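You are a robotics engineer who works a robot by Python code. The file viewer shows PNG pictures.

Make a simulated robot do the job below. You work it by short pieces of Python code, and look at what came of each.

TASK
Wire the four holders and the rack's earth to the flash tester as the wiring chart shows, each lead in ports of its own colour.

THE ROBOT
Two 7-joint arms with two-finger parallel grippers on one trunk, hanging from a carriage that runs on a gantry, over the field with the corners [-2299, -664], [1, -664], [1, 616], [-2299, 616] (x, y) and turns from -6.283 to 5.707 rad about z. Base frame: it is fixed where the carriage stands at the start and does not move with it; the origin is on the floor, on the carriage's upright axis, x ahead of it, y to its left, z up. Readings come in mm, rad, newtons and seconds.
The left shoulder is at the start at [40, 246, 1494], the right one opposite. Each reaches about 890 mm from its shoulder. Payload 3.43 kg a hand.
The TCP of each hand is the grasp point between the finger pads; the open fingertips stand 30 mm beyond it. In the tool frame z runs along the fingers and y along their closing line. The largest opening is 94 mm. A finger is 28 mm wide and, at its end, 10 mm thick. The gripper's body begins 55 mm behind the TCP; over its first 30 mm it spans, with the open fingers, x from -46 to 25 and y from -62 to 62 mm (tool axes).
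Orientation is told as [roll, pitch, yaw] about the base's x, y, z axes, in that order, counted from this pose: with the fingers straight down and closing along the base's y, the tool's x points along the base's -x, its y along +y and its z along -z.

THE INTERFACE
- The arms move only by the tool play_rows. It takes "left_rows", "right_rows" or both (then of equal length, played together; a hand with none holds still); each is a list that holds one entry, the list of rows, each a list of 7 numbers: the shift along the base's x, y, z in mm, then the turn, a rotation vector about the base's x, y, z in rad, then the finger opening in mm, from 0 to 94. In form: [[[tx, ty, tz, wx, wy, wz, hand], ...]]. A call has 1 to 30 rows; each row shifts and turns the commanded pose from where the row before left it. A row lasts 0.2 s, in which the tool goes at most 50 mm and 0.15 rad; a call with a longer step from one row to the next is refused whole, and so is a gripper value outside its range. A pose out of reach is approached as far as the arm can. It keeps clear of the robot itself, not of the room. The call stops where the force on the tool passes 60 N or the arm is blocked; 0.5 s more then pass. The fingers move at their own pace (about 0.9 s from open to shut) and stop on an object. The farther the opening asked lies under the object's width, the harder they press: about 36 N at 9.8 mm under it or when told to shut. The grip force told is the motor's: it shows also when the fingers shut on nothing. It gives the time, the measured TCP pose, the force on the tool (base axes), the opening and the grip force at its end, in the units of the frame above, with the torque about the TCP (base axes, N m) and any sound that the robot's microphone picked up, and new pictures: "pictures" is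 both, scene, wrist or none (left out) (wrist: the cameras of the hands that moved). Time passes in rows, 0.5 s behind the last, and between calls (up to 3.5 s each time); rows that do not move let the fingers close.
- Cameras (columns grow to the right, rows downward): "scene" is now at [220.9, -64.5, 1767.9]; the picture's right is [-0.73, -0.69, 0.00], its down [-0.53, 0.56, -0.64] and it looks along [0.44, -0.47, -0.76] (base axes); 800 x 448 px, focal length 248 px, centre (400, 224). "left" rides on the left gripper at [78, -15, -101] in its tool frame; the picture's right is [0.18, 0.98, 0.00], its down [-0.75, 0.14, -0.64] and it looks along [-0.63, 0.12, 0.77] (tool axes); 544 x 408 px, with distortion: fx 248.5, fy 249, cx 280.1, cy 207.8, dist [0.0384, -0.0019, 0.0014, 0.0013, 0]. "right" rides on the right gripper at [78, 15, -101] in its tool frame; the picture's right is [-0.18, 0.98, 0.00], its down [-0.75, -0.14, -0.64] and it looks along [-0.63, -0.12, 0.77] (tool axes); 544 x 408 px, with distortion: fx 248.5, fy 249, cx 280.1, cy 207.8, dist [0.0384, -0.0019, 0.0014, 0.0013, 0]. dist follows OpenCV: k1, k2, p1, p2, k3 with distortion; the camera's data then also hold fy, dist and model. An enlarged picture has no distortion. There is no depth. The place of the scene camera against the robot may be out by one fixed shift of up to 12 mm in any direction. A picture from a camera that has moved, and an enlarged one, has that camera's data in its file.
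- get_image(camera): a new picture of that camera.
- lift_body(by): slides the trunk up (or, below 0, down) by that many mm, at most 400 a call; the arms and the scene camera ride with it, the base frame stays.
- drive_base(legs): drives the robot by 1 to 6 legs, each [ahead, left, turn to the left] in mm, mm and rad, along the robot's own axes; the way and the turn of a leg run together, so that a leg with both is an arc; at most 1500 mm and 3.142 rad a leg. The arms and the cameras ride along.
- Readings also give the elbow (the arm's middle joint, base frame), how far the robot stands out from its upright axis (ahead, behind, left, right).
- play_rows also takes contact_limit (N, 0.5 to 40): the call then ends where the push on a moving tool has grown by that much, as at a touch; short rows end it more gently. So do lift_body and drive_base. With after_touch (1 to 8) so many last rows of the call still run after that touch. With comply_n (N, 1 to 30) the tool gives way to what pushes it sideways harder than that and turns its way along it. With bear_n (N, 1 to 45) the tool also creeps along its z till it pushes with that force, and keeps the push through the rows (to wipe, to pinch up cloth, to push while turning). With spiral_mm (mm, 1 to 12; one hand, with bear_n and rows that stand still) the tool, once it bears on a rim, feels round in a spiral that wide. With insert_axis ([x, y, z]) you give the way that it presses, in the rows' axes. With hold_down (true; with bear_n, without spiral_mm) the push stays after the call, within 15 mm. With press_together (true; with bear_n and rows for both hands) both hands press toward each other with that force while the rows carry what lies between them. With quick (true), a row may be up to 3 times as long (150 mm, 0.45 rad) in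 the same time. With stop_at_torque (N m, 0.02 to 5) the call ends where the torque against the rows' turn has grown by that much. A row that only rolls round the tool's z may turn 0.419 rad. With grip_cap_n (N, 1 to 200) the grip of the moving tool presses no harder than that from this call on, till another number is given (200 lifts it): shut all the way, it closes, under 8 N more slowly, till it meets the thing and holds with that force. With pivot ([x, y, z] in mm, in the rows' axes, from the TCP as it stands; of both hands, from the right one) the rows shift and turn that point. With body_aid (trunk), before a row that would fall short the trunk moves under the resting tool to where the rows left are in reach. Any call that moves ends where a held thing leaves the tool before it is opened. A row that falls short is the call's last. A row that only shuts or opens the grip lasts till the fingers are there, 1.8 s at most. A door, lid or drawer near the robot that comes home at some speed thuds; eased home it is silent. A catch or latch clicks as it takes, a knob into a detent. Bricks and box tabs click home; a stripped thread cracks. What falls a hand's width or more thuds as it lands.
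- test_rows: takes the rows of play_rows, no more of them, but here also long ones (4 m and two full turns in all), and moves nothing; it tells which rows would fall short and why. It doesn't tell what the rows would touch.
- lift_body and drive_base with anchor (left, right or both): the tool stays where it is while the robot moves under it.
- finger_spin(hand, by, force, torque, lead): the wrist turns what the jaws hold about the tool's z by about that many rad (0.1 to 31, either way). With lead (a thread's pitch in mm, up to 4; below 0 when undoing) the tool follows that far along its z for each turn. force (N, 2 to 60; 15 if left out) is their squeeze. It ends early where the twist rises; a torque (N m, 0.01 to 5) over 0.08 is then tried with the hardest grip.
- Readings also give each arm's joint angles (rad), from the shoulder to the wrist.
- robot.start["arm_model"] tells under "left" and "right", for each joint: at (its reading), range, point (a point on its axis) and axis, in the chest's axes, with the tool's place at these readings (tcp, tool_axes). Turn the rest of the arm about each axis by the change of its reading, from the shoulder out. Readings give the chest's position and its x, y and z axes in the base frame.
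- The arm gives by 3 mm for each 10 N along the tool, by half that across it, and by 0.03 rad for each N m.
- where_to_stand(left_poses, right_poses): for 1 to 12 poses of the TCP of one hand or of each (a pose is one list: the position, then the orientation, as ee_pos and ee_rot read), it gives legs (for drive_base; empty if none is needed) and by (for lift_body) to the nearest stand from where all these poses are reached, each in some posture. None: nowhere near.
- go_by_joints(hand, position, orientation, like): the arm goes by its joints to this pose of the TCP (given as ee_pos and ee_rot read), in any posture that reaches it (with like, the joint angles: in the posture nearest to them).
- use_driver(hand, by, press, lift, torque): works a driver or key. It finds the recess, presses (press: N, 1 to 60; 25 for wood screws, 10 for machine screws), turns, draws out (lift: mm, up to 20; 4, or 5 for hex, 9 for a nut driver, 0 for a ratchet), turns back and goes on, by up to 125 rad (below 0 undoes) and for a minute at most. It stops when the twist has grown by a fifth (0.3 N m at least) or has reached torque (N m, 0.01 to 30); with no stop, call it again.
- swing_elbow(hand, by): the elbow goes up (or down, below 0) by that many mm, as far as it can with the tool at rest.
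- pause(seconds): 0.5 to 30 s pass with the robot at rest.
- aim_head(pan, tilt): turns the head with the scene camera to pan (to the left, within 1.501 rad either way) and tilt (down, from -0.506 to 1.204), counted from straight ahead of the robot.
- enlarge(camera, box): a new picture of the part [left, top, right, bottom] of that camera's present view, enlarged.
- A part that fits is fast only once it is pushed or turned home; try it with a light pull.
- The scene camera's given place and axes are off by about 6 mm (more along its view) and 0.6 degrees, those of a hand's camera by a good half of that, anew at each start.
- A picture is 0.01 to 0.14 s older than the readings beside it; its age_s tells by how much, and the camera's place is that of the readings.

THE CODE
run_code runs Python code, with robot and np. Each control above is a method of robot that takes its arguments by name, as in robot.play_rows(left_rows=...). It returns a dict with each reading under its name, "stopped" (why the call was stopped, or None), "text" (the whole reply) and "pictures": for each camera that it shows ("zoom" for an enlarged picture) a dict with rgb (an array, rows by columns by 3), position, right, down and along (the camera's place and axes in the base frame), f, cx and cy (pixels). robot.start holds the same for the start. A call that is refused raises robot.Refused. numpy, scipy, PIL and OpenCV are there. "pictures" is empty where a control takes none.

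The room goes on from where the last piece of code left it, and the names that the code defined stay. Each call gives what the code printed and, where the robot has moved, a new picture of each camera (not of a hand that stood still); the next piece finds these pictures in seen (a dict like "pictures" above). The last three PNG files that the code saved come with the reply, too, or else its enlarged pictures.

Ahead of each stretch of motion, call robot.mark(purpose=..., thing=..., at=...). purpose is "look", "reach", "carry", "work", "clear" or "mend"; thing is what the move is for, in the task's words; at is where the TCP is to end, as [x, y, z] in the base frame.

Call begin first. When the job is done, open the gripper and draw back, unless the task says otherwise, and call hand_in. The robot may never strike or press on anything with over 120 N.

Request:
begin()

```text
The code runs in /workdir/runs/start0.
clock: 0.0
left_ee_pos: [428.6, 344.9, 1119.0]
left_ee_rot: [0.0, 0.0, 0.002]
left_contact_force: [-0.8, -0.4, 0.1]
left_wrist_torque: [0.03, -0.02, 0.03]
left_gripper_width: 94.0
left_gripper_force: 0.1
left_joint angles: [1.222, 1.077, -1.463, 1.84, -1.419, -0.211, 2.309]
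left_elbow: [217.2, 530.3, 1435.5]
right_ee_pos: [320.5, -432.5, 1172.4]
right_ee_rot: [0.001, -0.001, 0.0]
right_contact_force: [0.6, 0.1, 0.3]
right_wrist_torque: [-0.01, -0.01, 0.04]
right_gripper_width: 93.8
right_gripper_force: 0.1
right_joint angles: [-0.478, 1.759, 0.162, 2.185, -1.213, -0.045, 2.238]
right_elbow: [99.4, -578.9, 1539.4]
trunk travel left (down, up): [-647.0, 134.0]
robot x, y, heading: [-0.6, 2.1, 0.003]
stands out: [500.0, 94.0, 603.0, 656.0]
chest position: [-0.9, -0.1, 1495.1]
chest axes: [[1.0, 0.0, 0.0], [0.0, 1.0, 0.0], [0.0, 0.0, 1.0]]
head pan, tilt: [-0.813, 0.871]
at 0 s; pictures: scene, right, left
```

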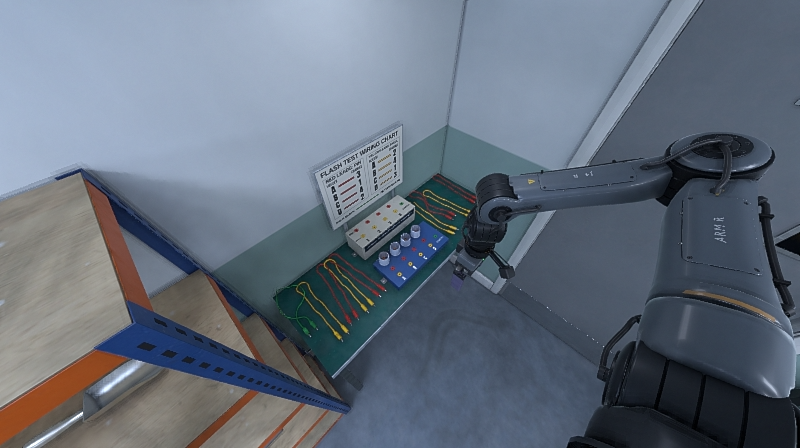

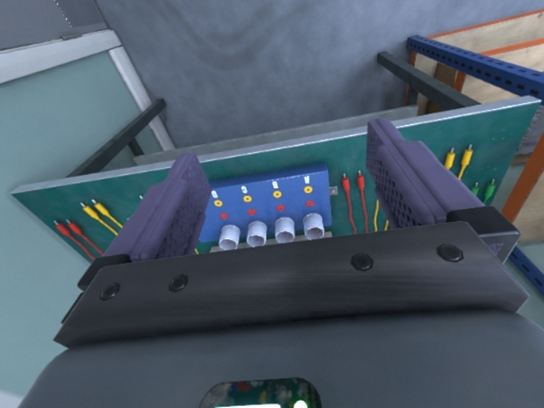

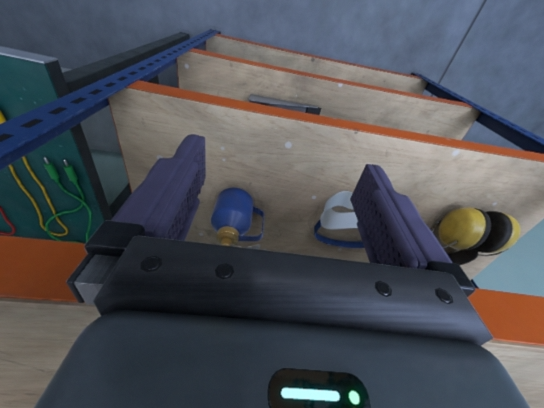

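```python
import json
print({k:v for k,v in robot.start.items() if k not in('pictures','text')})
for k,p in robot.start['pictures'].items(): print(k,{a:b for a,b in p.items() if a!='rgb'})
r1=robot.enlarge(camera='scene',box=[300,115,420,235])
r2=robot.enlarge(camera='scene',box=[335,185,465,295])
r3=robot.enlarge(camera='scene',box=[265,240,395,360])
print(r1['text'])
```

```text
{'stopped': None, 'clock': 0.0, 'left_ee_pos': [428.6, 344.9, 1119.0], 'left_ee_rot': [0.0, 0.0, 0.002], 'left_contact_force': [-0.8, -0.4, 0.1], 'left_wrist_torque': [0.03, -0.02, 0.03], 'left_gripper_width': 94.0, 'left_gripper_force': 0.1, 'left_joint angles': [1.222, 1.077, -1.463, 1.84, -1.419, -0.211, 2.309], 'left_elbow': [217.2, 530.3, 1435.5], 'right_ee_pos': [320.5, -432.5, 1172.4], 'right_ee_rot': [0.001, -0.001, 0.0], 'right_contact_force': [0.6, 0.1, 0.3], 'right_wrist_torque': [-0.01, -0.01, 0.04], 'right_gripper_width': 93.8, 'right_gripper_force': 0.1, 'right_joint angles': [-0.478, 1.759, 0.162, 2.185, -1.213, -0.045, 2.238], 'right_elbow': [99.4, -578.9, 1539.4], 'trunk travel left (down, up)': [-647.0, 134.0], 'robot x, y, heading': [-0.6, 2.1, 0.003], 'stands out': [500.0, 94.0, 603.0, 656.0], 'chest position': [-0.9, -0.1, 1495.1], 'chest axes': [[1.0, 0.0, 0.0], [0.0, 1.0, 0.0], [0.0, 0.0, 1.0]], 'head pan, tilt': [-0.813, 0.871], 'arm_model': {'left': {'at': [1.22138, 1.07704, -1.46328, 1.83923, -1.41843, -0.21066, 2.30837], 'range': [[-1.15192, 2.96706], [-0.40143, 2.56563], [-2.56563, 2.56563], [0.03491, 2.51327], [-1.46608, 1.46608], [-2.00713, 2.00713], [-3.00197, 3.00197]], 'point': [[40.0, 173.2, 0.0], [40.0, 246.2, 0.0], [85.3, 335.7, -16.5], [217.7, 529.8, -61.2], [439.4, 357.8, -109.8], [428.4, 345.7, -186.2], [428.4, 345.7, -241.2]], 'axis': [[0.0, -1.0, 0.0],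 [0.3423, 0.0, 0.9396], [-0.4453, -0.8806, 0.1622], [-0.2515, -0.0509, -0.9665], [-0.6572, -0.7241, 0.2091], [-0.7405, 0.6721, 0.0002], [0.0002, 0.0, 1.0]], 'slides': [False, False, False, False, False, False, False], 'tcp': [428.4, 345.7, -376.2], 'tool_axes': [[-1.0, -0.0005, 0.0002], [-0.0005, 1.0, 0.0], [-0.0002, 0.0, -1.0]]}, 'right': {'at': [-0.47752, 1.75877, 0.16284, 2.18602, -1.21231, -0.04451, 2.23838], 'range': [[-1.15192, 2.96706], [-0.40143, 2.56563], [-2.56563, 2.56563], [0.03491, 2.51327], [-1.46608, 1.46608], [-2.00713, 2.00713], [-3.00197, 3.00197]], 'point': [[40.0, -173.2, 0.0], [40.0, -246.2, 0.0], [48.7, -346.0, 16.9], [98.8, -578.1, 46.5], [323.6, -435.1, -54.1], [321.4, -432.4, -132.2], [321.4, -432.4, -187.2]], 'axis': [[0.0, -1.0, 0.0], [-0.8882, 0.0, 0.4596], [0.0859, -0.9824, 0.1659], [0.3015, 0.1844, 0.9355], [0.6182, -0.7848, -0.0445], [0.7856, 0.6188, 0.0], [0.0, 0.0, -1.0]], 'slides': [False, False, False, False, False, False, False], 'tcp': [321.4, -432.4, -322.2], 'tool_axes': [[-1.0, 0.0004, 0.0], [0.0004, 1.0, 0.0], [0.0, 0.0, -1.0]]}}}
scene {'position': array([ 220.9,  -64.5, 1767.9]), 'right': array([-0.7269, -0.6868,  0.    ]), 'down': array([-0.525 ,  0.5557, -0.6446]), 'along': array([ 0.4427, -0.4686, -0.7645]), 'f': 248.5, 'cx': 400.0, 'cy': 224.0, 'age_s': 0.02}
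right {'position': array([ 243.6, -418.3, 1273.6]), 'right': array([1.848e-01, 9.828e-01, 2.000e-04]), 'down': array([ 0.7537, -0.1418,  0.6418]), 'along': array([ 0.6308, -0.1185, -0.7668]), 'f': 248.5, 'cx': 280.1, 'cy': 207.8, 'fy': 249.0, 'dist': array([ 0.0384, -0.0019,  0.0014,  0.0013,  0.    ]), 'model': 'radial', 'age_s': 0.019}
left {'position': array([ 352. ,  332.6, 1218.9]), 'right': array([-1.860e-01,  9.825e-01, -8.000e-04]), 'down': array([0.7536, 0.1432, 0.6416]), 'along': array([ 0.6305,  0.1187, -0.767 ]), 'f': 248.5, 'cx': 280.1, 'cy': 207.8, 'fy': 249.0, 'dist': array([ 0.0384, -0.0019,  0.0014,  0.0013,  0.    ]), 'model': 'radial', 'age_s': 0.037}
3.73 times; it has an f, cx and cy of its own
at 0 s; pictures: 002_zoom.png, 003_zoom.png, 004_zoom.png
```

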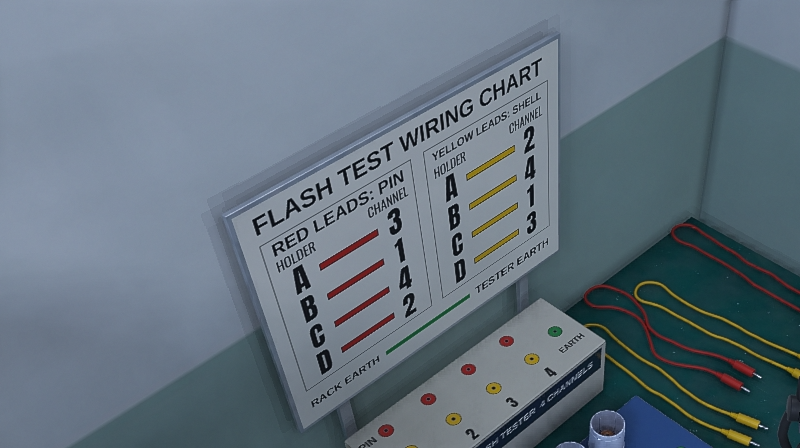

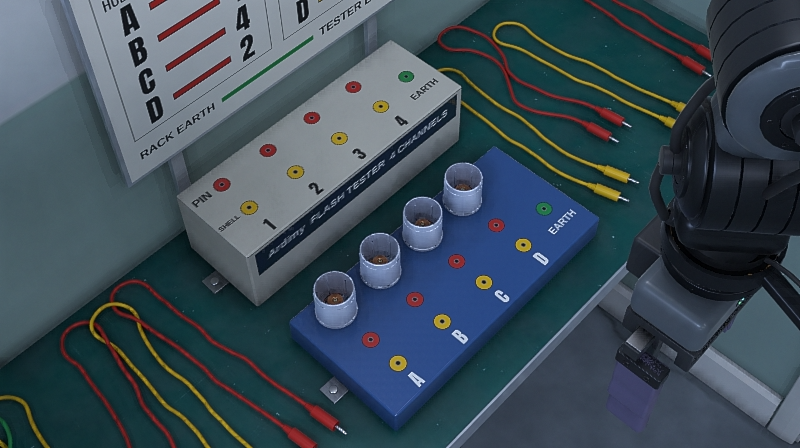

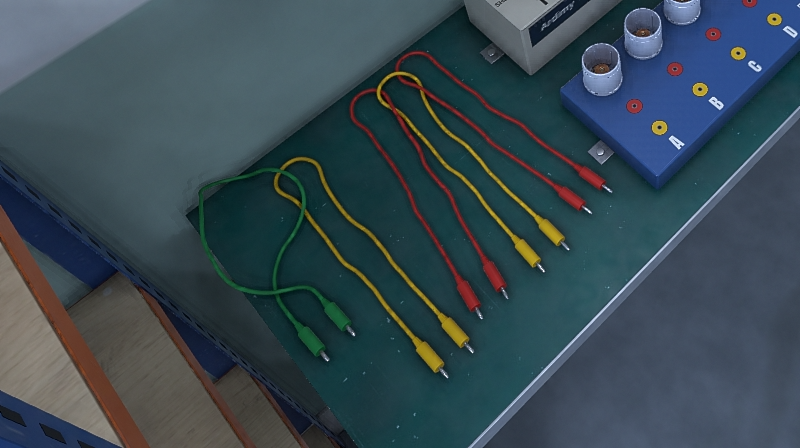

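```python
z1=robot.enlarge(camera='scene',box=[315,120,410,230])
z2=robot.enlarge(camera='scene',box=[395,165,495,245])
z3=robot.enlarge(camera='scene',box=[310,290,390,345])
for z in (z1,z2,z3): print(z['text'],{a:b for a,b in z['pictures']['zoom'].items() if a!='rgb'})
```

```text
4.07 times; it has an f, cx and cy of its own {'position': array([ 220.9,  -64.5, 1767.9]), 'right': array([-0.7269, -0.6868,  0.    ]), 'down': array([-0.525 ,  0.5557, -0.6446]), 'along': array([ 0.4427, -0.4686, -0.7645]), 'f': 1012.1, 'cx': 552.7, 'cy': 423.6, 'age_s': 0.02}
5.60 times; it has an f, cx and cy of its own {'position': array([ 220.9,  -64.5, 1767.9]), 'right': array([-0.7269, -0.6868,  0.    ]), 'down': array([-0.525 ,  0.5557, -0.6446]), 'along': array([ 0.4427, -0.4686, -0.7645]), 'f': 1391.7, 'cx': 148.0, 'cy': 330.4, 'age_s': 0.02}
8.15 times; it has an f, cx and cy of its own {'position': array([ 220.9,  -64.5, 1767.9]), 'right': array([-0.7269, -0.6868,  0.    ]), 'down': array([-0.525 ,  0.5557, -0.6446]), 'along': array([ 0.4427, -0.4686, -0.7645]), 'f': 2024.2, 'cx': 807.3, 'cy': -537.6, 'age_s': 0.02}
at 0 s; pictures: 005_zoom.png, 006_zoom.png, 007_zoom.png
```

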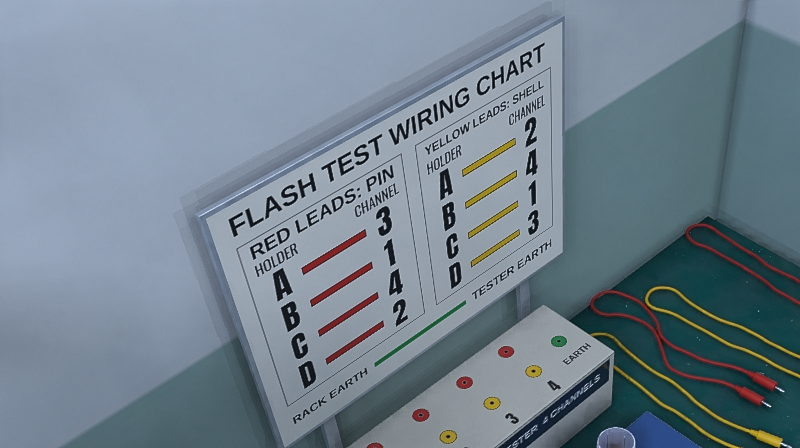

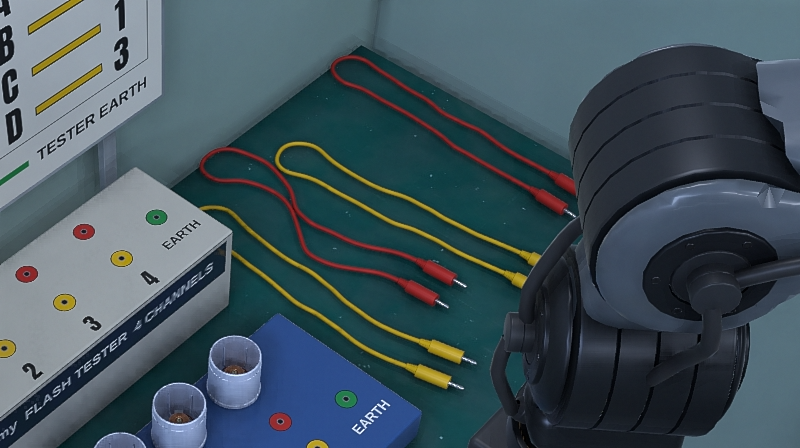

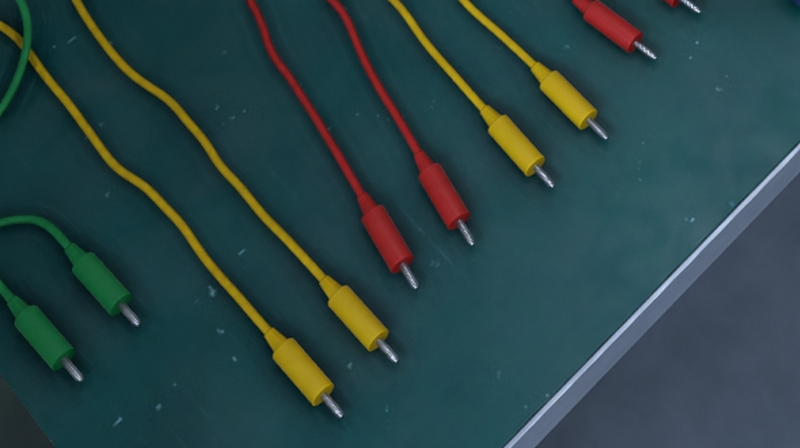

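```python
import cv2
from PIL import Image
from scipy.spatial.transform import Rotation as Rot
np.set_printoptions(precision=2,suppress=True,linewidth=160)
def ray(c,u,v):
    if 'dist' in c and c['dist'] is not None:
        K=np.array([[c['f'],0,c['cx']],[0,c.get('fy',c['f']),c['cy']],[0,0,1.]])
        x,y=cv2.undistortPoints(np.array([[[u,v]]],float),K,np.array(c['dist'],float))[0,0]
    else: x,y=(u-c['cx'])/c['f'],(v-c['cy'])/c['f']
    d=x*np.array(c['right'])+y*np.array(c['down'])+np.array(c['along'])
    return np.array(c['position'],float),d/np.linalg.norm(d)
def onz(c,u,v,z):
    o,d=ray(c,u,v); return o+d*(z-o[2])/d[2]
def proj(c,P):
    q=np.array(P,float)-c['position']; q=np.array([q@c['right'],q@c['down'],q@c['along']])
    if 'dist' in c and c['dist'] is not None:
        K=np.array([[c['f'],0,c['cx']],[0,c.get('fy',c['f']),c['cy']],[0,0,1.]])
        return cv2.projectPoints(q[None],np.zeros(3),np.zeros(3),K,np.array(c['dist'],float))[0][0,0]
    return np.array([c['cx']+c['f']*q[0]/q[2],c['cy']+c['f']*q[1]/q[2]])
def tri(*obs):
    A=np.zeros((3,3));b=np.zeros(3);rs=[]
    for c,u,v in obs:
        o,d=ray(c,u,v);M=np.eye(3)-np.outer(d,d);A+=M;b+=M@o;rs.append((o,M))
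    P=np.linalg.solve(A,b)
    return P,[float(np.linalg.norm(M@(P-o))) for o,M in rs]
def zoom(cam,box): return robot.enlarge(camera=cam,box=[int(b) for b in box])['pictures']['zoom']
S_r=r2['pictures']['zoom']; S_l=r3['pictures']['zoom']; S_rr=z2['pictures']['zoom']
a1=zoom('right',[200,155,345,260]); a2=zoom('right',[325,120,520,240]); a3=zoom('right',[30,170,190,280])
```

```text
at 0 s; pictures: 008_zoom.png, 009_zoom.png, 010_zoom.png
```

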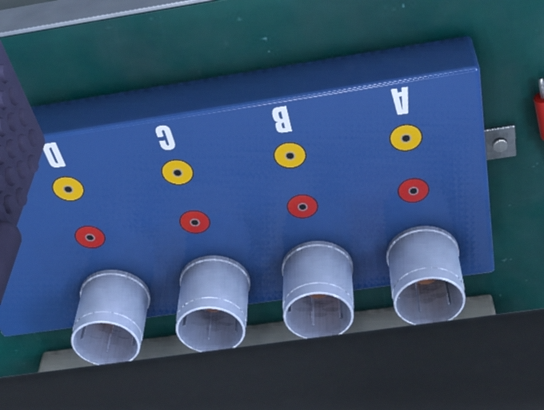

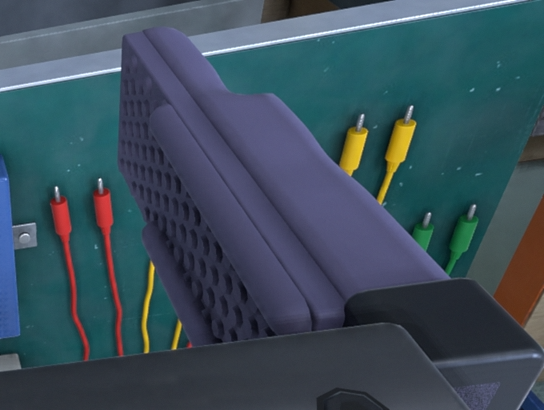

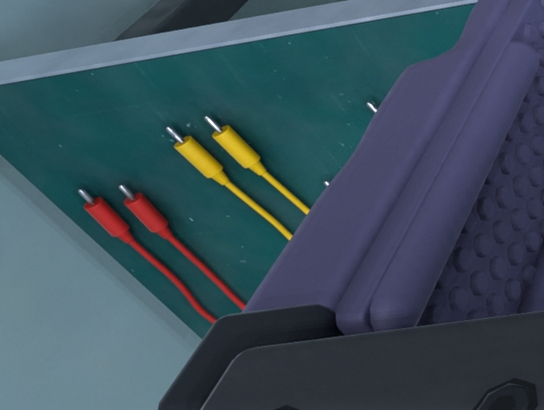

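```python
pairs={'yA':((398,363),(406,138)),'yB':((442,321),(290,155)),'yC':((484,282),(177,172)),'yD':((523,245),(68,189)),
'rA':((371,340),(413,190)),'rB':((415,299),(302,206)),'rC':((457,261),(195,222)),'rD':((496,225),(90,237)),'screw':((334,389),(501,145))}
for k,(s,a) in pairs.items(): print(k,*tri((S_r,*s),(a1,*a)))
for k,s,a in [('r tip',(610,190),(57,187)),('r tip2',(590,212),(100,180)),('y',(473,351),(362,114)),('y',(447,376),(411,106)),('g',(354,334),(428,212)),('g',(328,360),(474,205))]:
    print(k,*tri((S_l,*s),(a2,*a)))
```

```text
yA [ 560.11 -421.52  853.06] [7.964684584396276, 7.964684584396314]
yB [ 561.71 -488.58  850.31] [8.377558968540209, 8.377558968539967]
yC [ 563.37 -556.73  846.81] [8.22162799247548, 8.221627992475433]
yD [ 566.8  -626.56  841.1 ] [7.9914886115082515, 7.99148861150838]
rA [ 599.3  -422.01  851.27] [7.998524840302044, 7.998524840301807]
rB [ 601.27 -489.34  848.79] [8.424221435372775, 8.424221435372791]
rC [ 602.39 -556.57  847.2 ] [8.486714554554961, 8.486714554554895]
rD [ 606.48 -626.79  840.86] [8.355613376749279, 8.355613376749476]
screw [ 596.94 -366.23  825.2 ] [8.514163409018623, 8.514163409018641]
r tip [ 555.47 -341.02  826.05] [9.21850949659386, 9.218509496593684]
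r tip2 [ 553.94 -309.74  826.36] [8.127993238524818, 8.127993238524846]
y [ 533.37 -135.95  827.48] [8.170026767095912, 8.170026767095878]
y [ 533.6  -104.76  827.12] [8.279262210878944, 8.27926221087907]
g [630.9  -65.62 824.05] [8.925201461396494, 8.92520146139639]
g [628.64 -34.89 825.53] [8.37498503965199, 8.374985039652138]
at 0 s; pictures: none, as the robot has not moved
```

```python
S0=robot.start['pictures']['scene']; R0=robot.start['pictures']['right']; L0=robot.start['pictures']['left']
zb=820
print('bench far right',onz(S_rr,362,47,zb),'far left',onz(S_l,187,212,zb),'front',onz(S_l,470,447,zb),onz(S_l,799,107,zb),onz(S0,333,378,zb))
print('bench corners by right cam',onz(R0,11,193,zb),onz(R0,540,99,zb))
print('bench corner by left cam',onz(L0,60,60,zb))
for k,uv in dict(r1=(222,185),r2=(268,150),r3=(311,118),r4=(353,87),y1=(249,208),y2=(296,172),y3=(339,138),y4=(381,106),g=(406,76)).items(): print(k,onz(S_r,*uv,890))
print('tester corners top',[onz(S_r,*uv,890) for uv in [(177,196),(247,257),(461,86),(390,40)]],'bottom',onz(S_r,257,306,zb),onz(S_r,459,141,zb))
print('rack corners',[onz(S_r,*uv,850) for uv in [(290,322),(392,415),(599,218),(495,147)]],onz(S_r,396,431,zb))
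print('holder tops',[onz(S_r,*uv,890) for uv in [(335,287),(380,248),(422,211),(463,177)]])
print('right plugs',[onz(S_rr,*uv,zb+7) for uv in [(463,388),(476,363),(448,306),(466,286),(575,216)]],[onz(a3,*uv,zb+7) for uv in [(81,191),(122,186),(168,128),(208,117)]])
print('floor',[onz(S0,*uv,0) for uv in [(349,409),(497,293),(590,360)]], onz(L0,215,32,0),onz(L0,415,76,0),onz(R0,410,43,0))
b1=zoom('scene',[0,150,360,448]); b2=zoom('scene',[380,60,620,360]); b3=zoom('left',[0,0,272,260])
```

```text
bench far right [  876.3  -1093.43   820.  ] far left [877.74 -19.52 820.  ] front [480.56 -84.46 820.  ] [ 479.85 -571.32  820.  ] [476.07 -14.86 820.  ]
bench corners by right cam [  465.25 -1059.66   820.  ] [462.04 -13.74 820.  ]
bench corner by left cam [477.31  49.45 820.  ]
r1 [ 846.8  -439.21  890.  ]
r2 [ 847.97 -508.55  890.  ]
r3 [ 848.3  -576.38  890.  ]
r4 [ 848.33 -646.04  890.  ]
y1 [ 800.73 -438.59  890.  ]
y2 [ 800.8  -508.36  890.  ]
y3 [ 802.04 -577.07  890.  ]
y4 [ 801.95 -646.7   890.  ]
g [ 814.59 -703.57  890.  ]
tester corners top [array([ 870.88, -395.14,  890.  ]), array([ 753.4 , -394.47,  890.  ]), array([ 754.7 , -736.82,  890.  ]), array([ 872.8, -736.2,  890. ])] bottom [ 738.94 -385.61  820.  ] [ 736.35 -716.95  820.  ]
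rack corners [array([ 682.84, -386.18,  850.  ]), array([ 533.12, -383.61,  850.  ]), array([ 528.77, -718.01,  850.  ]), array([ 682.39, -718.74,  850.  ])] [ 528.53 -384.32  820.  ]
holder tops [array([ 659.65, -431.89,  890.  ]), array([ 660.  , -498.53,  890.  ]), array([ 660.89, -565.07,  890.  ]), array([ 659.81, -631.63,  890.  ])]
right plugs [array([ 525.87, -779.29,  827.  ]), array([ 533.59, -809.7 ,  827.  ]), array([ 589.68, -846.99,  827.  ]), array([ 591.92, -878.07,  827.  ]), array([  568.46, -1023.24,   827.  ])] [array([  552.4 , -1024.08,   827.  ]), array([ 553.5 , -992.98,  827.  ]), array([ 513.9 , -927.25,  827.  ]), array([ 510.58, -895.84,  827.  ])]
floor [array([506.51,  57.76,   0.  ]), array([  245.61, -1155.78,     0.  ]), array([ -412.67, -1155.66,     0.  ])] [508.07  97.04   0.  ] [507.32 959.66   0.  ] [499.42  92.24   0.  ]
at 0 s; pictures: 011_zoom.png, 012_zoom.png, 013_zoom.png
```

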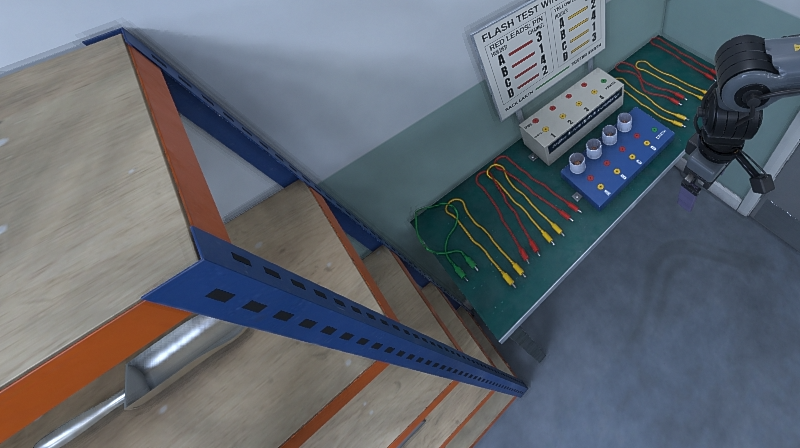

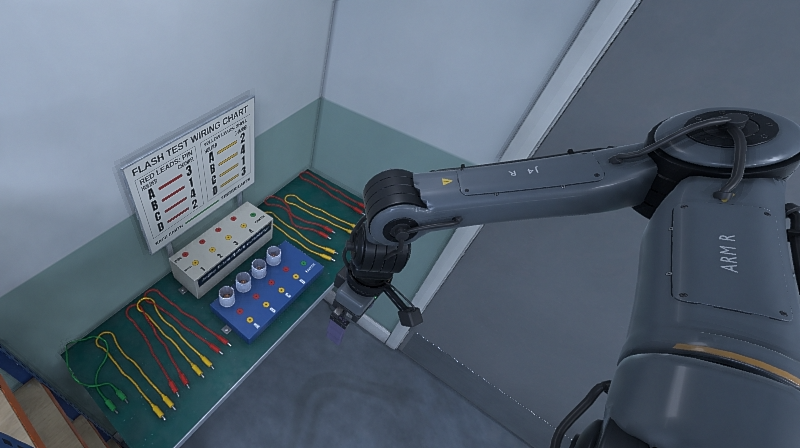

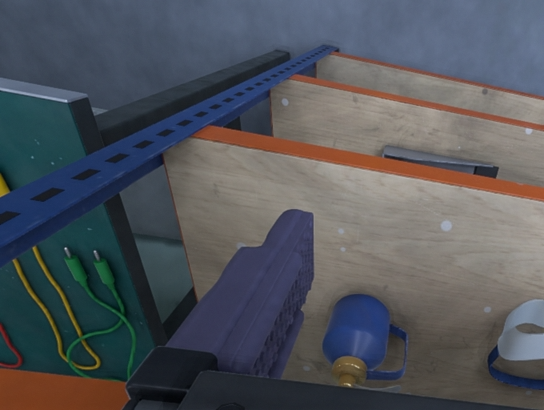

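```python
c1=zoom('left',[10,140,110,250]); c2=zoom('right',[440,80,544,215]); c3=zoom('scene',[425,215,525,305])
```

```text
at 0 s; pictures: 014_zoom.png, 015_zoom.png, 016_zoom.png
```

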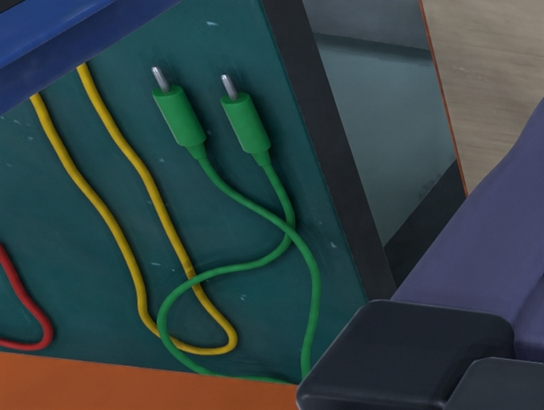

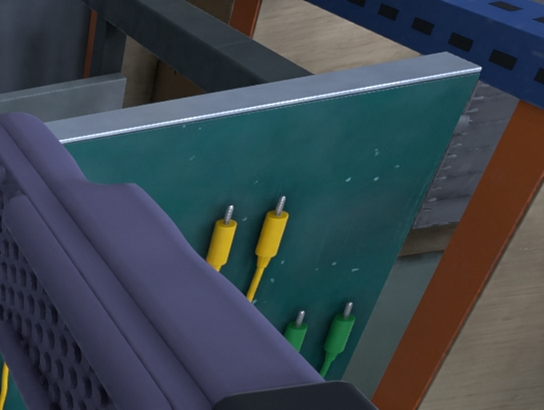

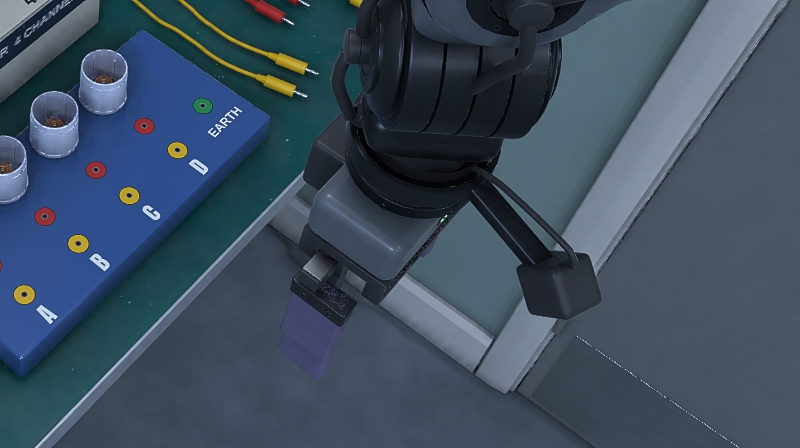

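```python
from scipy.optimize import least_squares
def corr(c,dp,dr):
    d=dict(c); R=Rot.from_rotvec(dr).as_matrix()
    d['position']=np.array(c['position'])+dp
    for k in('right','down','along'): d[k]=R@np.array(c[k])
    return d
obs=[]
for k,(s,a) in pairs.items(): obs+= [(k,'s',S_r,s),(k,'r',a1,a)]
for k,s,a in [('t1',(611,191),(57,186)),('t2',(591,213),(100,179)),('t3',(473,352),(362,114)),('t4',(448,377),(411,106)),('t5',(354,335),(428,212)),('t6',(328,361),(474,205))]: obs+=[(k,'s',S_l,s),(k,'r',a2,a)]
obs+=[('t5','l',c1,(155,67)),('t6','l',c1,(224,75)),('corner','r',c2,(481,70)),('corner','l',b3,(84,97)),('corner','s',b1,(503,340))]
obs+=[('t7','s',S_rr,(575,216)),('t7','r',a3,(122,186))]
names=sorted({o[0] for o in obs})
P0={n:tri(*[(c,*uv) for k,_,c,uv in obs if k==n])[0] for n in names}
def res(x):
    cam={k:(x[6*i:6*i+3],x[6*i+3:6*i+6]/1000) for i,k in enumerate('srl')}
    P=dict(zip(names,x[18:].reshape(-1,3))); r=[]
    for k,w,c,uv in obs: r+=list((proj(corr(c,*cam[w]),P[k])-uv)/(1.5 if k!='corner' else 3))
    r+=list(x[0:3]/9)+list(x[3:6]/8)+list(x[6:9]/3)+list(x[9:12]/5)+list(x[12:15]/3)+list(x[15:18]/5)
    zt=[P[n][2] for n in names if n[0]=='t']; r+=list((np.array(zt)-np.mean(zt))/0.5); r.append((P['corner'][2]+7-np.mean(zt))/2)
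    zt=[P[n][2] for n in names if n[0] in 'ry']; r+=list((np.array(zt)-np.mean(zt))/0.3)
    return np.array(r)
s=least_squares(res,np.r_[np.zeros(18),np.concatenate([P0[n] for n in names])])
print(s.cost,s.x[:18].reshape(3,6)); 
for n,p in zip(names,s.x[18:].reshape(-1,3)): print(n,p)
sc=(s.x[:3],s.x[3:6]/1000)
print(proj(c3,[320.5,-432.5+52,1142.4]),proj(corr(c3,*sc),[320.5,-432.5+52,1142.4]))
```

```text
14.722274081792389 [[-5.14 13.14 13.26  9.21  0.6   1.68]
 [ 2.76  0.21  0.43 -0.19 -4.38 -3.95]
 [-2.19 -1.67 -1.9   0.37  6.49 -1.25]]
corner [486.8   15.87 791.67]
rA [ 613.92 -418.24  830.93]
rB [ 613.91 -487.31  830.93]
rC [ 613.88 -555.95  830.94]
rD [ 613.7  -624.88  830.93]
screw [ 612.68 -360.16  801.74]
t1 [ 568.42 -333.71  801.67]
t2 [ 567.48 -301.2   801.68]
t3 [ 547.86 -118.5   801.7 ]
t4 [547.61 -86.22 801.74]
t5 [648.65 -46.2  801.64]
t6 [646.93 -13.98 801.87]
t7 [  575.06 -1029.6    801.67]
yA [ 574.14 -417.92  830.94]
yB [ 573.76 -486.9   830.93]
yC [ 573.32 -556.06  830.93]
yD [ 573.41 -624.88  830.93]
[293.58 368.29] [303.42 347.33]
at 0 s; pictures: none, as the robot has not moved
```

```python
AM=robot.start['arm_model']
class Arm:
    def __init__(s,m):
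        s.q0=np.array(m['at']);s.lim=np.array(m['range']);s.p=np.array(m['point']);s.a=np.array(m['axis']);s.a/=np.linalg.norm(s.a,axis=1)[:,None]
        s.tcp=np.array(m['tcp']);s.R0=np.array(m['tool_axes']).T
    def fk(s,q):
        R=np.eye(3);t=np.zeros(3);P=[];A=[]
        for i in range(7):
            P.append(R@s.p[i]+t);A.append(R@s.a[i])
            a=s.a[i];th=q[i]-s.q0[i];K=np.array([[0,-a[2],a[1]],[a[2],0,-a[0]],[-a[1],a[0],0]])
            Ri=np.eye(3)+np.sin(th)*K+(1-np.cos(th))*K@K
            t=t+R@(s.p[i]-Ri@s.p[i]);R=R@Ri
        return R@s.tcp+t,R@s.R0,np.array(P),np.array(A)
    def ik(s,p,R,q,marg=0.03,it=80):
        q=np.array(q,float);lo=s.lim[:,0]+marg;hi=s.lim[:,1]-marg
        for _ in range(it):
            x,Rx,P,A=s.fk(q);e=np.r_[(p-x)/300,Rot.from_matrix(R@Rx.T).as_rotvec()]
            if np.linalg.norm(e)<5e-4:break
            J=np.vstack([np.cross(A,x-P).T/300,A.T]);free=np.ones(7,bool)
            for k in range(3):
                Jf=J*free;dq=Jf.T@np.linalg.solve(Jf@Jf.T+0.002*np.eye(6),e)
                bad=((q<=lo+1e-6)&(dq<0))|((q>=hi-1e-6)&(dq>0))
                if not (bad&free).any():break
                free&=~bad
            dq*=min(1,0.4/max(1e-9,np.abs(dq).max()));q=np.clip(q+dq,lo,hi)
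        return q,np.linalg.norm(e)
arms={h:Arm(AM[h]) for h in('left','right')}
Rdown=np.diag([-1.,1,-1])
def RR(pitch,yaw=0,flip=0):
    # pitch>0: fingers lean back toward the robot; pitch<0: fingers point ahead
    return Rot.from_euler('z',yaw,degrees=True).as_matrix()@Rot.from_euler('y',pitch,degrees=True).as_matrix()@Rot.from_euler('z',flip,degrees=True).as_matrix()@Rdown
print(RR(45)[:,2],RR(-45)[:,2])
for h in arms:
    a=arms[h]; print(h,np.linalg.norm(np.diff(a.p,axis=0),axis=1))
    for q in (np.zeros(7),): 
        x,R,P,A=a.fk(q);print(x,'\n',R,'\n',P,'\n',A)
rng=np.random.default_rng(0)
def tochest(p,R,st):
    Rz=Rot.from_euler('z',st[3]).as_matrix();return Rz.T@(np.array(p)-np.array(st[:3])),Rz.T@R
def sols(h,p,R,st,n=12,marg=0.05):
    a=arms[h];pc,Rc=tochest(p,R,st);out=[]
    for i in range(n):
        q,e=a.ik(pc,Rc,a.q0 if i==0 else rng.uniform(a.lim[:,0],a.lim[:,1]),marg)
        if e<2e-3: out.append(q)
    return out
```

```text
[-0.71  0.   -0.71] [ 0.71  0.   -0.71]
left [ 73.   101.66 239.17 284.78  78.13  55.  ]
[  39.99  246.19 -889.96] 
 [[-1.  0.  0.]
 [ 0.  1.  0.]
 [-0.  0. -1.]] 
 [[  40.    173.2     0.  ]
 [  40.    246.2     0.  ]
 [  40.01  246.16 -101.66]
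 [  71.24  246.14 -338.78]
 [  39.92  246.16 -621.83]
 [  39.94  246.17 -699.96]
 [  39.94  246.18 -754.96]] 
 [[ 0. -1.  0.]
 [ 1.  0.  0.]
 [-0. -0.  1.]
 [ 0. -1.  0.]
 [ 1.  0.  0.]
 [ 0. -1. -0.]
 [-0. -0.  1.]]
right [ 73.   101.59 239.28 284.79  78.18  55.  ]
[  40.05 -246.23 -890.07] 
 [[-1.  0. -0.]
 [ 0.  1. -0.]
 [ 0. -0. -1.]] 
 [[  40.   -173.2     0.  ]
 [  40.   -246.2     0.  ]
 [  39.96 -246.22 -101.59]
 [  71.27 -246.22 -338.82]
 [  40.05 -246.26 -621.89]
 [  40.05 -246.21 -700.07]
 [  40.05 -246.21 -755.07]] 
 [[ 0. -1.  0.]
 [-1.  0. -0.]
 [ 0.  0. -1.]
 [-0. -1.  0.]
 [-1. -0.  0.]
 [-0. -1.  0.]
 [-0. -0. -1.]]
at 0 s; pictures: none, as the robot has not moved
```

```python
import time
t0=time.time()
def pose_tip(G,R,dz=20): return np.array(G)-R[:,2]*dz
def margin(h,q): a=arms[h];return np.min(np.minimum(q-a.lim[:,0],a.lim[:,1]-q))
for th in (15,30,40,50):
  for flip in (0,180):
    for zc in (1150,1300,1420):
      st=(0,-330,zc,0); line=[]
      for nm,G,pit in [('g600',(600,-560,802),th),('g680',(680,-560,802),th),('rack',(574,-560,855),th-90),('test',(860,-560,900),th-90)]:
        R=RR(pit,0,flip);ss=sols('right',pose_tip(G,R),R,st,n=5)
        line.append(f"{nm}:{len(ss)} "+(str(np.round(max(ss,key=lambda q:margin('right',q)),1)) if ss else '-'))
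      print(th,flip,zc,' '.join(line))
print(time.time()-t0)
```

```text
15 0 1150 g600:1 [ 1.7 -0.1  2.5  0.7  1.2  0.9 -2.1] g680:0 - rack:2 [ 0.8  1.  -1.6  2.   0.9 -0.9  0.9] test:0 -
15 0 1300 g600:1 [ 0.8 -0.1 -0.1  0.6  0.5 -1.7 -0.4] g680:0 - rack:3 [ 0.3  0.7 -1.1  1.6  0.8 -0.5  0.7] test:0 -
15 0 1420 g600:0 - g680:0 - rack:2 [ 0.6  0.5 -1.7  1.1  1.  -0.5  1.2] test:0 -
15 180 1150 g600:1 [ 1.7  0.1 -2.5  0.8 -1.2  0.9 -0.9] g680:0 - rack:1 [-0.1 -0.4  0.2  2.1 -0.2 -0.6  2.9] test:3 [ 0.8 -0.2  0.4  1.   0.  -0.4  2.7]
15 180 1300 g600:3 [ 0.9 -0.1 -0.   0.4  0.7 -1.6  2.5] g680:0 - rack:2 [-0.2 -0.3  0.2  1.7 -0.2 -0.2  2.9] test:0 -
15 180 1420 g600:0 - g680:0 - rack:2 [ 0.7  0.5 -2.   1.1  1.  -0.6 -1.8] test:0 -
30 0 1150 g600:0 - g680:0 - rack:1 [ 0.5  1.  -1.   2.1 -0.  -1.1  1.3] test:2 [ 1.   0.2 -0.5  0.9 -0.2 -0.7  0.7]
30 0 1300 g600:0 - g680:0 - rack:3 [ 0.4  0.8 -1.1  1.8  0.4 -0.8  0.9] test:2 [ 1.1  0.  -0.5  0.2 -0.  -0.2  0.5]
30 0 1420 g600:0 - g680:0 - rack:1 [-0.1 -0.   0.   1.4  0.  -0.3 -0. ] test:0 -
30 180 1150 g600:0 - g680:0 - rack:3 [ 0.3  0.8 -0.7  2.1 -0.  -1.1 -2.1] test:2 [ 1.7  0.2 -2.5  0.9 -0.2 -0.2 -0.6]
30 180 1300 g600:0 - g680:0 - rack:4 [ 0.5  0.8 -1.3  1.8  0.5 -0.8 -2.1] test:5 [ 1.1 -0.1  0.4  0.2  0.1 -0.2  2.7]
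30 180 1420 g600:0 - g680:0 - rack:4 [ 0.2  0.5 -1.   1.4  0.5 -0.4 -2.3] test:0 -
40 0 1150 g600:0 - g680:0 - rack:3 [-1.1  2.5  0.6  2.1 -0.5 -0.8  2.7] test:2 [ 1.1  0.2 -0.4  0.8 -0.4 -0.8  0.7]
40 0 1300 g600:0 - g680:0 - rack:1 [-0.  -0.3  0.2  1.8  0.1 -0.9 -0.4] test:0 -
40 0 1420 g600:0 - g680:0 - rack:1 [ 0.   0.2 -0.3  1.4  0.1 -0.5  0.3] test:0 -
40 180 1150 g600:0 - g680:0 - rack:4 [ 0.4  0.7 -0.4  2.1 -0.9 -1.1 -1.6] test:3 [ 1.3  0.3 -1.1  0.7 -0.6 -0.5 -1.8]
40 180 1300 g600:0 - g680:0 - rack:4 [ 0.1  0.6 -0.6  1.8  0.  -0.9 -2.4] test:0 -
40 180 1420 g600:0 - g680:0 - rack:4 [ 0.1  0.4 -0.7  1.4  0.2 -0.6 -2.5] test:0 -
50 0 1150 g600:0 - g680:0 - rack:3 [-1.1  2.5  0.7  2.  -0.6 -0.5  2.7] test:2 [ 1.6 -0.1  2.4  0.2  0.6  0.4 -2.3]
50 0 1300 g600:0 - g680:0 - rack:1 [ 0.1 -0.3  0.1  1.8  0.3 -1.1 -0.6] test:0 -
50 0 1420 g600:0 - g680:0 - rack:2 [ 0.4  0.6 -1.   1.4 -0.1 -0.8  1.2] test:0 -
50 180 1150 g600:0 - g680:0 - rack:3 [ 0.4  0.2 -0.4  1.9  1.4 -1.6  2.2] test:0 -
50 180 1300 g600:0 - g680:0 - rack:3 [ 1.6  0.7 -2.3  1.8 -0.4 -0.7 -0.7] test:0 -
50 180 1420 g600:0 - g680:0 - rack:4 [ 0.2  0.5 -0.7  1.4 -0.1 -0.8 -2.2] test:0 -
16.135610103607178
at 0 s; pictures: none, as the robot has not moved
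```

```python
t0=time.time()
def best(h,p,R,st,seeds):
    a=arms[h];pc,Rc=tochest(p,R,st);bst=None
    for q0 in seeds:
        q,e=a.ik(pc,Rc,q0,0.05,it=50)
        if e<2e-3 and (bst is None or margin(h,q)>margin(h,bst)): bst=q
    return bst
seeds=[arms['right'].q0,[0.8,0.8,-0.5,1.0,0,-1.2,0],[0.3,1.2,0.5,1.2,-0.5,-1,1]]
def elbow(h,q,st):
    P=arms[h].fk(q)[2];return Rot.from_euler('z',st[3]).apply(P[3])+np.array(st[:3])
for hd in (45,60,75):
  for zc in (1200,1320):
    print('hd',hd,'zc',zc)
    for dy in (-350,-200,0,200,350):
      st=(0,-400,zc,np.radians(hd)); sh=Rot.from_euler('z',st[3]).apply([40,-246,0])+st[:3]; line=[]
      for nm,G,pit in [('g600',(600,sh[1]+dy,804),45),('g680',(680,sh[1]+dy,804),45),('rack',(574,sh[1]+dy,858),-45),('test',(860,sh[1]+dy,900),-45)]:
        R=RR(pit);q=best('right',pose_tip(G,R),R,st,seeds)
        line.append(f"{nm} "+(str(np.round(q,1)).replace('  ',' ') if q is not None else '-'))
      print('  ',dy,' '.join(line))
print(time.time()-t0)
```

```text
hd 45 zc 1200
   -350 g600 [ 0.3 1.2 0.9 0.1 -0.5 -2. -0.1] g680 - rack [-0.9 0.3 1.5 1.8 -1. -0.3 1. ] test [ 0.2 0.8 1.5 0.9 -0.8 -1.  0. ]
   -200 g600 - g680 - rack [-0.9 0.2 1.2 2.2 -0.9 -0.6 1.3] test [ 0.3 0.5 1.3 1.4 -0.7 -1.2 0.1]
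   0 g600 - g680 - rack [-0.6 0.2 0.7 2.5 -0.4 -1.2 0.9] test [ 0.3 0.4 0.7 1.6 -0.2 -1.3 0.3]
   200 g600 - g680 - rack [ 0.1 1. -0.6 2.3 0.3 -1.7 1.3] test [ 0.5 0.7 -0.1 1.4 -0.5 -1.3 1.3]
   350 g600 [ 1.2 0.1 0.3 0.1 0.5 -2.  0.1] g680 - rack [ 0.6 0.7 -1.  1.9 0.4 -1.8 1.3] test [ 0.9 0.5 -0.5 1. -0.3 -1.2 1.3]
hd 45 zc 1320
   -350 g600 - g680 - rack [-0.5 0.1 1.6 1.5 -1.1 -0.5 0.5] test [ 0.  0.9 1.3 0.6 -0.7 -0.6 0.1]
   -200 g600 [ 0.4 0.8 0.5 0.3 0.6 -2. -0.9] g680 - rack [-0.5 -0.1 1.3 2. -0.8 -0.6 0.6] test [ 0.1 0.5 1.1 1.2 -0.6 -0.8 0.3]
   0 g600 - g680 - rack [-0.8 0.5 0.2 2.2 0.4 -0.9 0.7] test [-0.  0.7 0.3 1.4 -0.4 -0.8 1. ]
   200 g600 [ 0.8 0.3 0.3 0.3 0.6 -2. -0.3] g680 - rack [ 0.3 1. -1.2 2.  0.7 -1.5 1.3] test [ 0.5 0.7 -0.3 1.2 -0.2 -1.  1.2]
   350 g600 - g680 - rack [ 0.6 0.6 -1.2 1.6 0.6 -1.5 1.3] test [ 0.9 0.4 -0.7 0.7 -0.1 -1.  1.3]
hd 60 zc 1200
   -350 g600 - g680 - rack [-1. -0.  1.6 1.9 -1. -0.2 1.1] test [ 0.  0.8 2.  1.1 -0.8 -1.2 -0. ]
   -200 g600 [-1.1 1.8 -0.3 1.1 -1.  1.2 2. ] g680 - rack [-0.9 -0.1 1.4 2.3 -0.9 -0.6 1.2] test [ 0.3 0.5 1.6 1.5 -0.7 -1.3 0. ]
   0 g600 [-1.1 2.  0.  1.3 -1.  1.1 2.5] g680 - rack - test [ 0.1 0.3 1.  1.7 -0.2 -1.3 0.2]
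   200 g600 - g680 - rack [-0.2 0.4 0.2 2.3 -1. -1.8 1.9] test [ 0.2 0.7 0.3 1.5 -0.5 -1.3 1.3]
   350 g600 - g680 - rack [ 0.5 0.8 -0.9 1.9 0.5 -1.9 1.3] test [ 0.6 0.5 -0.2 1.2 0.4 -1.3 0.6]
hd 60 zc 1320
   -350 g600 - g680 - rack [-0.7 -0.1 1.6 1.6 -0.9 -0.3 0.7] test [-0.3 0.7 1.7 0.8 -0.8 -0.6 0.2]
   -200 g600 [ 0.3 0.9 0.7 0.1 1.1 -2. -1.3] g680 - rack [-0.8 -0.2 1.1 2. -0.5 -0.5 0.8] test [-0.1 0.5 1.4 1.3 -0.6 -0.8 0.3]
   0 g600 - g680 [ 0.6 0.7 0.7 0.3 0.3 -1.9 -0.3] rack [-1.  0.5 0.2 2.2 0.6 -0.9 0.8] test [-0.3 0.6 0.7 1.5 -0.4 -0.9 1.1]
   200 g600 [ 0.9 0.4 0.4 0.1 1.1 -2. -0.7] g680 - rack [-0.1 1. -0.6 2. -0.4 -1.5 2.3] test [ 0.1 0.8 0.  1.3 -0.2 -1.1 1.3]
   350 g600 - g680 - rack [ 0.4 0.7 -0.8 1.7 -0.4 -1.6 2.1] test [ 0.6 0.7 -0.5 0.9 -0.1 -1.1 1.3]
hd 75 zc 1200
   -350 g600 [-1.1 1.4 -0.8 0.7 -0.8 1.5 1.8] g680 - rack [-0.8 -0.2 2.  1.9 -1.2 -0.3 0.9] test [-0.5 0.7 2.2 1.1 -1.1 -0.9 0.4]
   -200 g600 - g680 [-1.1 1.6 -0.7 0.8 -0.3 1.5 2.5] rack [-0.4 -0.3 2.1 2.3 -1.4 -0.7 1.1] test [ 0.2 0.5 2.  1.6 -0.7 -1.3 -0. ]
   0 g600 [-0.1 1.7 -0.9 1.3 -1.2 1.  2.4] g680 [-1.1 1.9 -0.3 1. -0.5 1.4 2.7] rack - test [ 0.1 0.3 1.3 1.8 -0.1 -1.3 0.1]
   200 g600 - g680 - rack [-0.4 0.4 0.4 2.3 -0.8 -1.8 1.9] test [-0.1 0.7 0.7 1.6 -0.5 -1.4 1.3]
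   350 g600 - g680 - rack [ 0.1 0.6 -0.1 2. -0.5 -1.9 1.8] test [ 0.4 0.7 0.1 1.2 0.4 -1.4 0.6]
hd 75 zc 1320
   -350 g600 - g680 - rack [-0.4 -0.2 2.2 1.6 -1.2 -0.5 0.4] test [-0.6 0.6 1.9 0.9 -0.8 -0.6 0.3]
   -200 g600 [-0.1 1.3 -1.4 0.7 -0.9 1.3 2.1] g680 - rack [-0. -0.3 2.2 2. -1.1 -0.7 0.4] test [-0.3 0.4 1.7 1.4 -0.7 -0.8 0.4]
   0 g600 [ 0.5 1.2 -1.5 0.7 -1.4 1.  2. ] g680 [ 0.6 1. -2.3 0.3 -0.7 1.7 2.5] rack [-1.  0.2 0.3 2.2 0.7 -0.9 0.8] test [-0.2 0.3 1.2 1.6 -0.2 -1.  0.4]
   200 g600 - g680 - rack [-0.5 1. -0.2 2.1 -0.3 -1.6 2.2] test [-0.  0.5 0.5 1.4 0.2 -1.1 0.6]
   350 g600 - g680 - rack [ 0.1 0.8 -0.5 1.7 -0.2 -1.6 2. ] test [ 0.4 0.6 0.1 1.  0.4 -1.1 0.7]
4.611039638519287
at 0 s; pictures: none, as the robot has not moved
```

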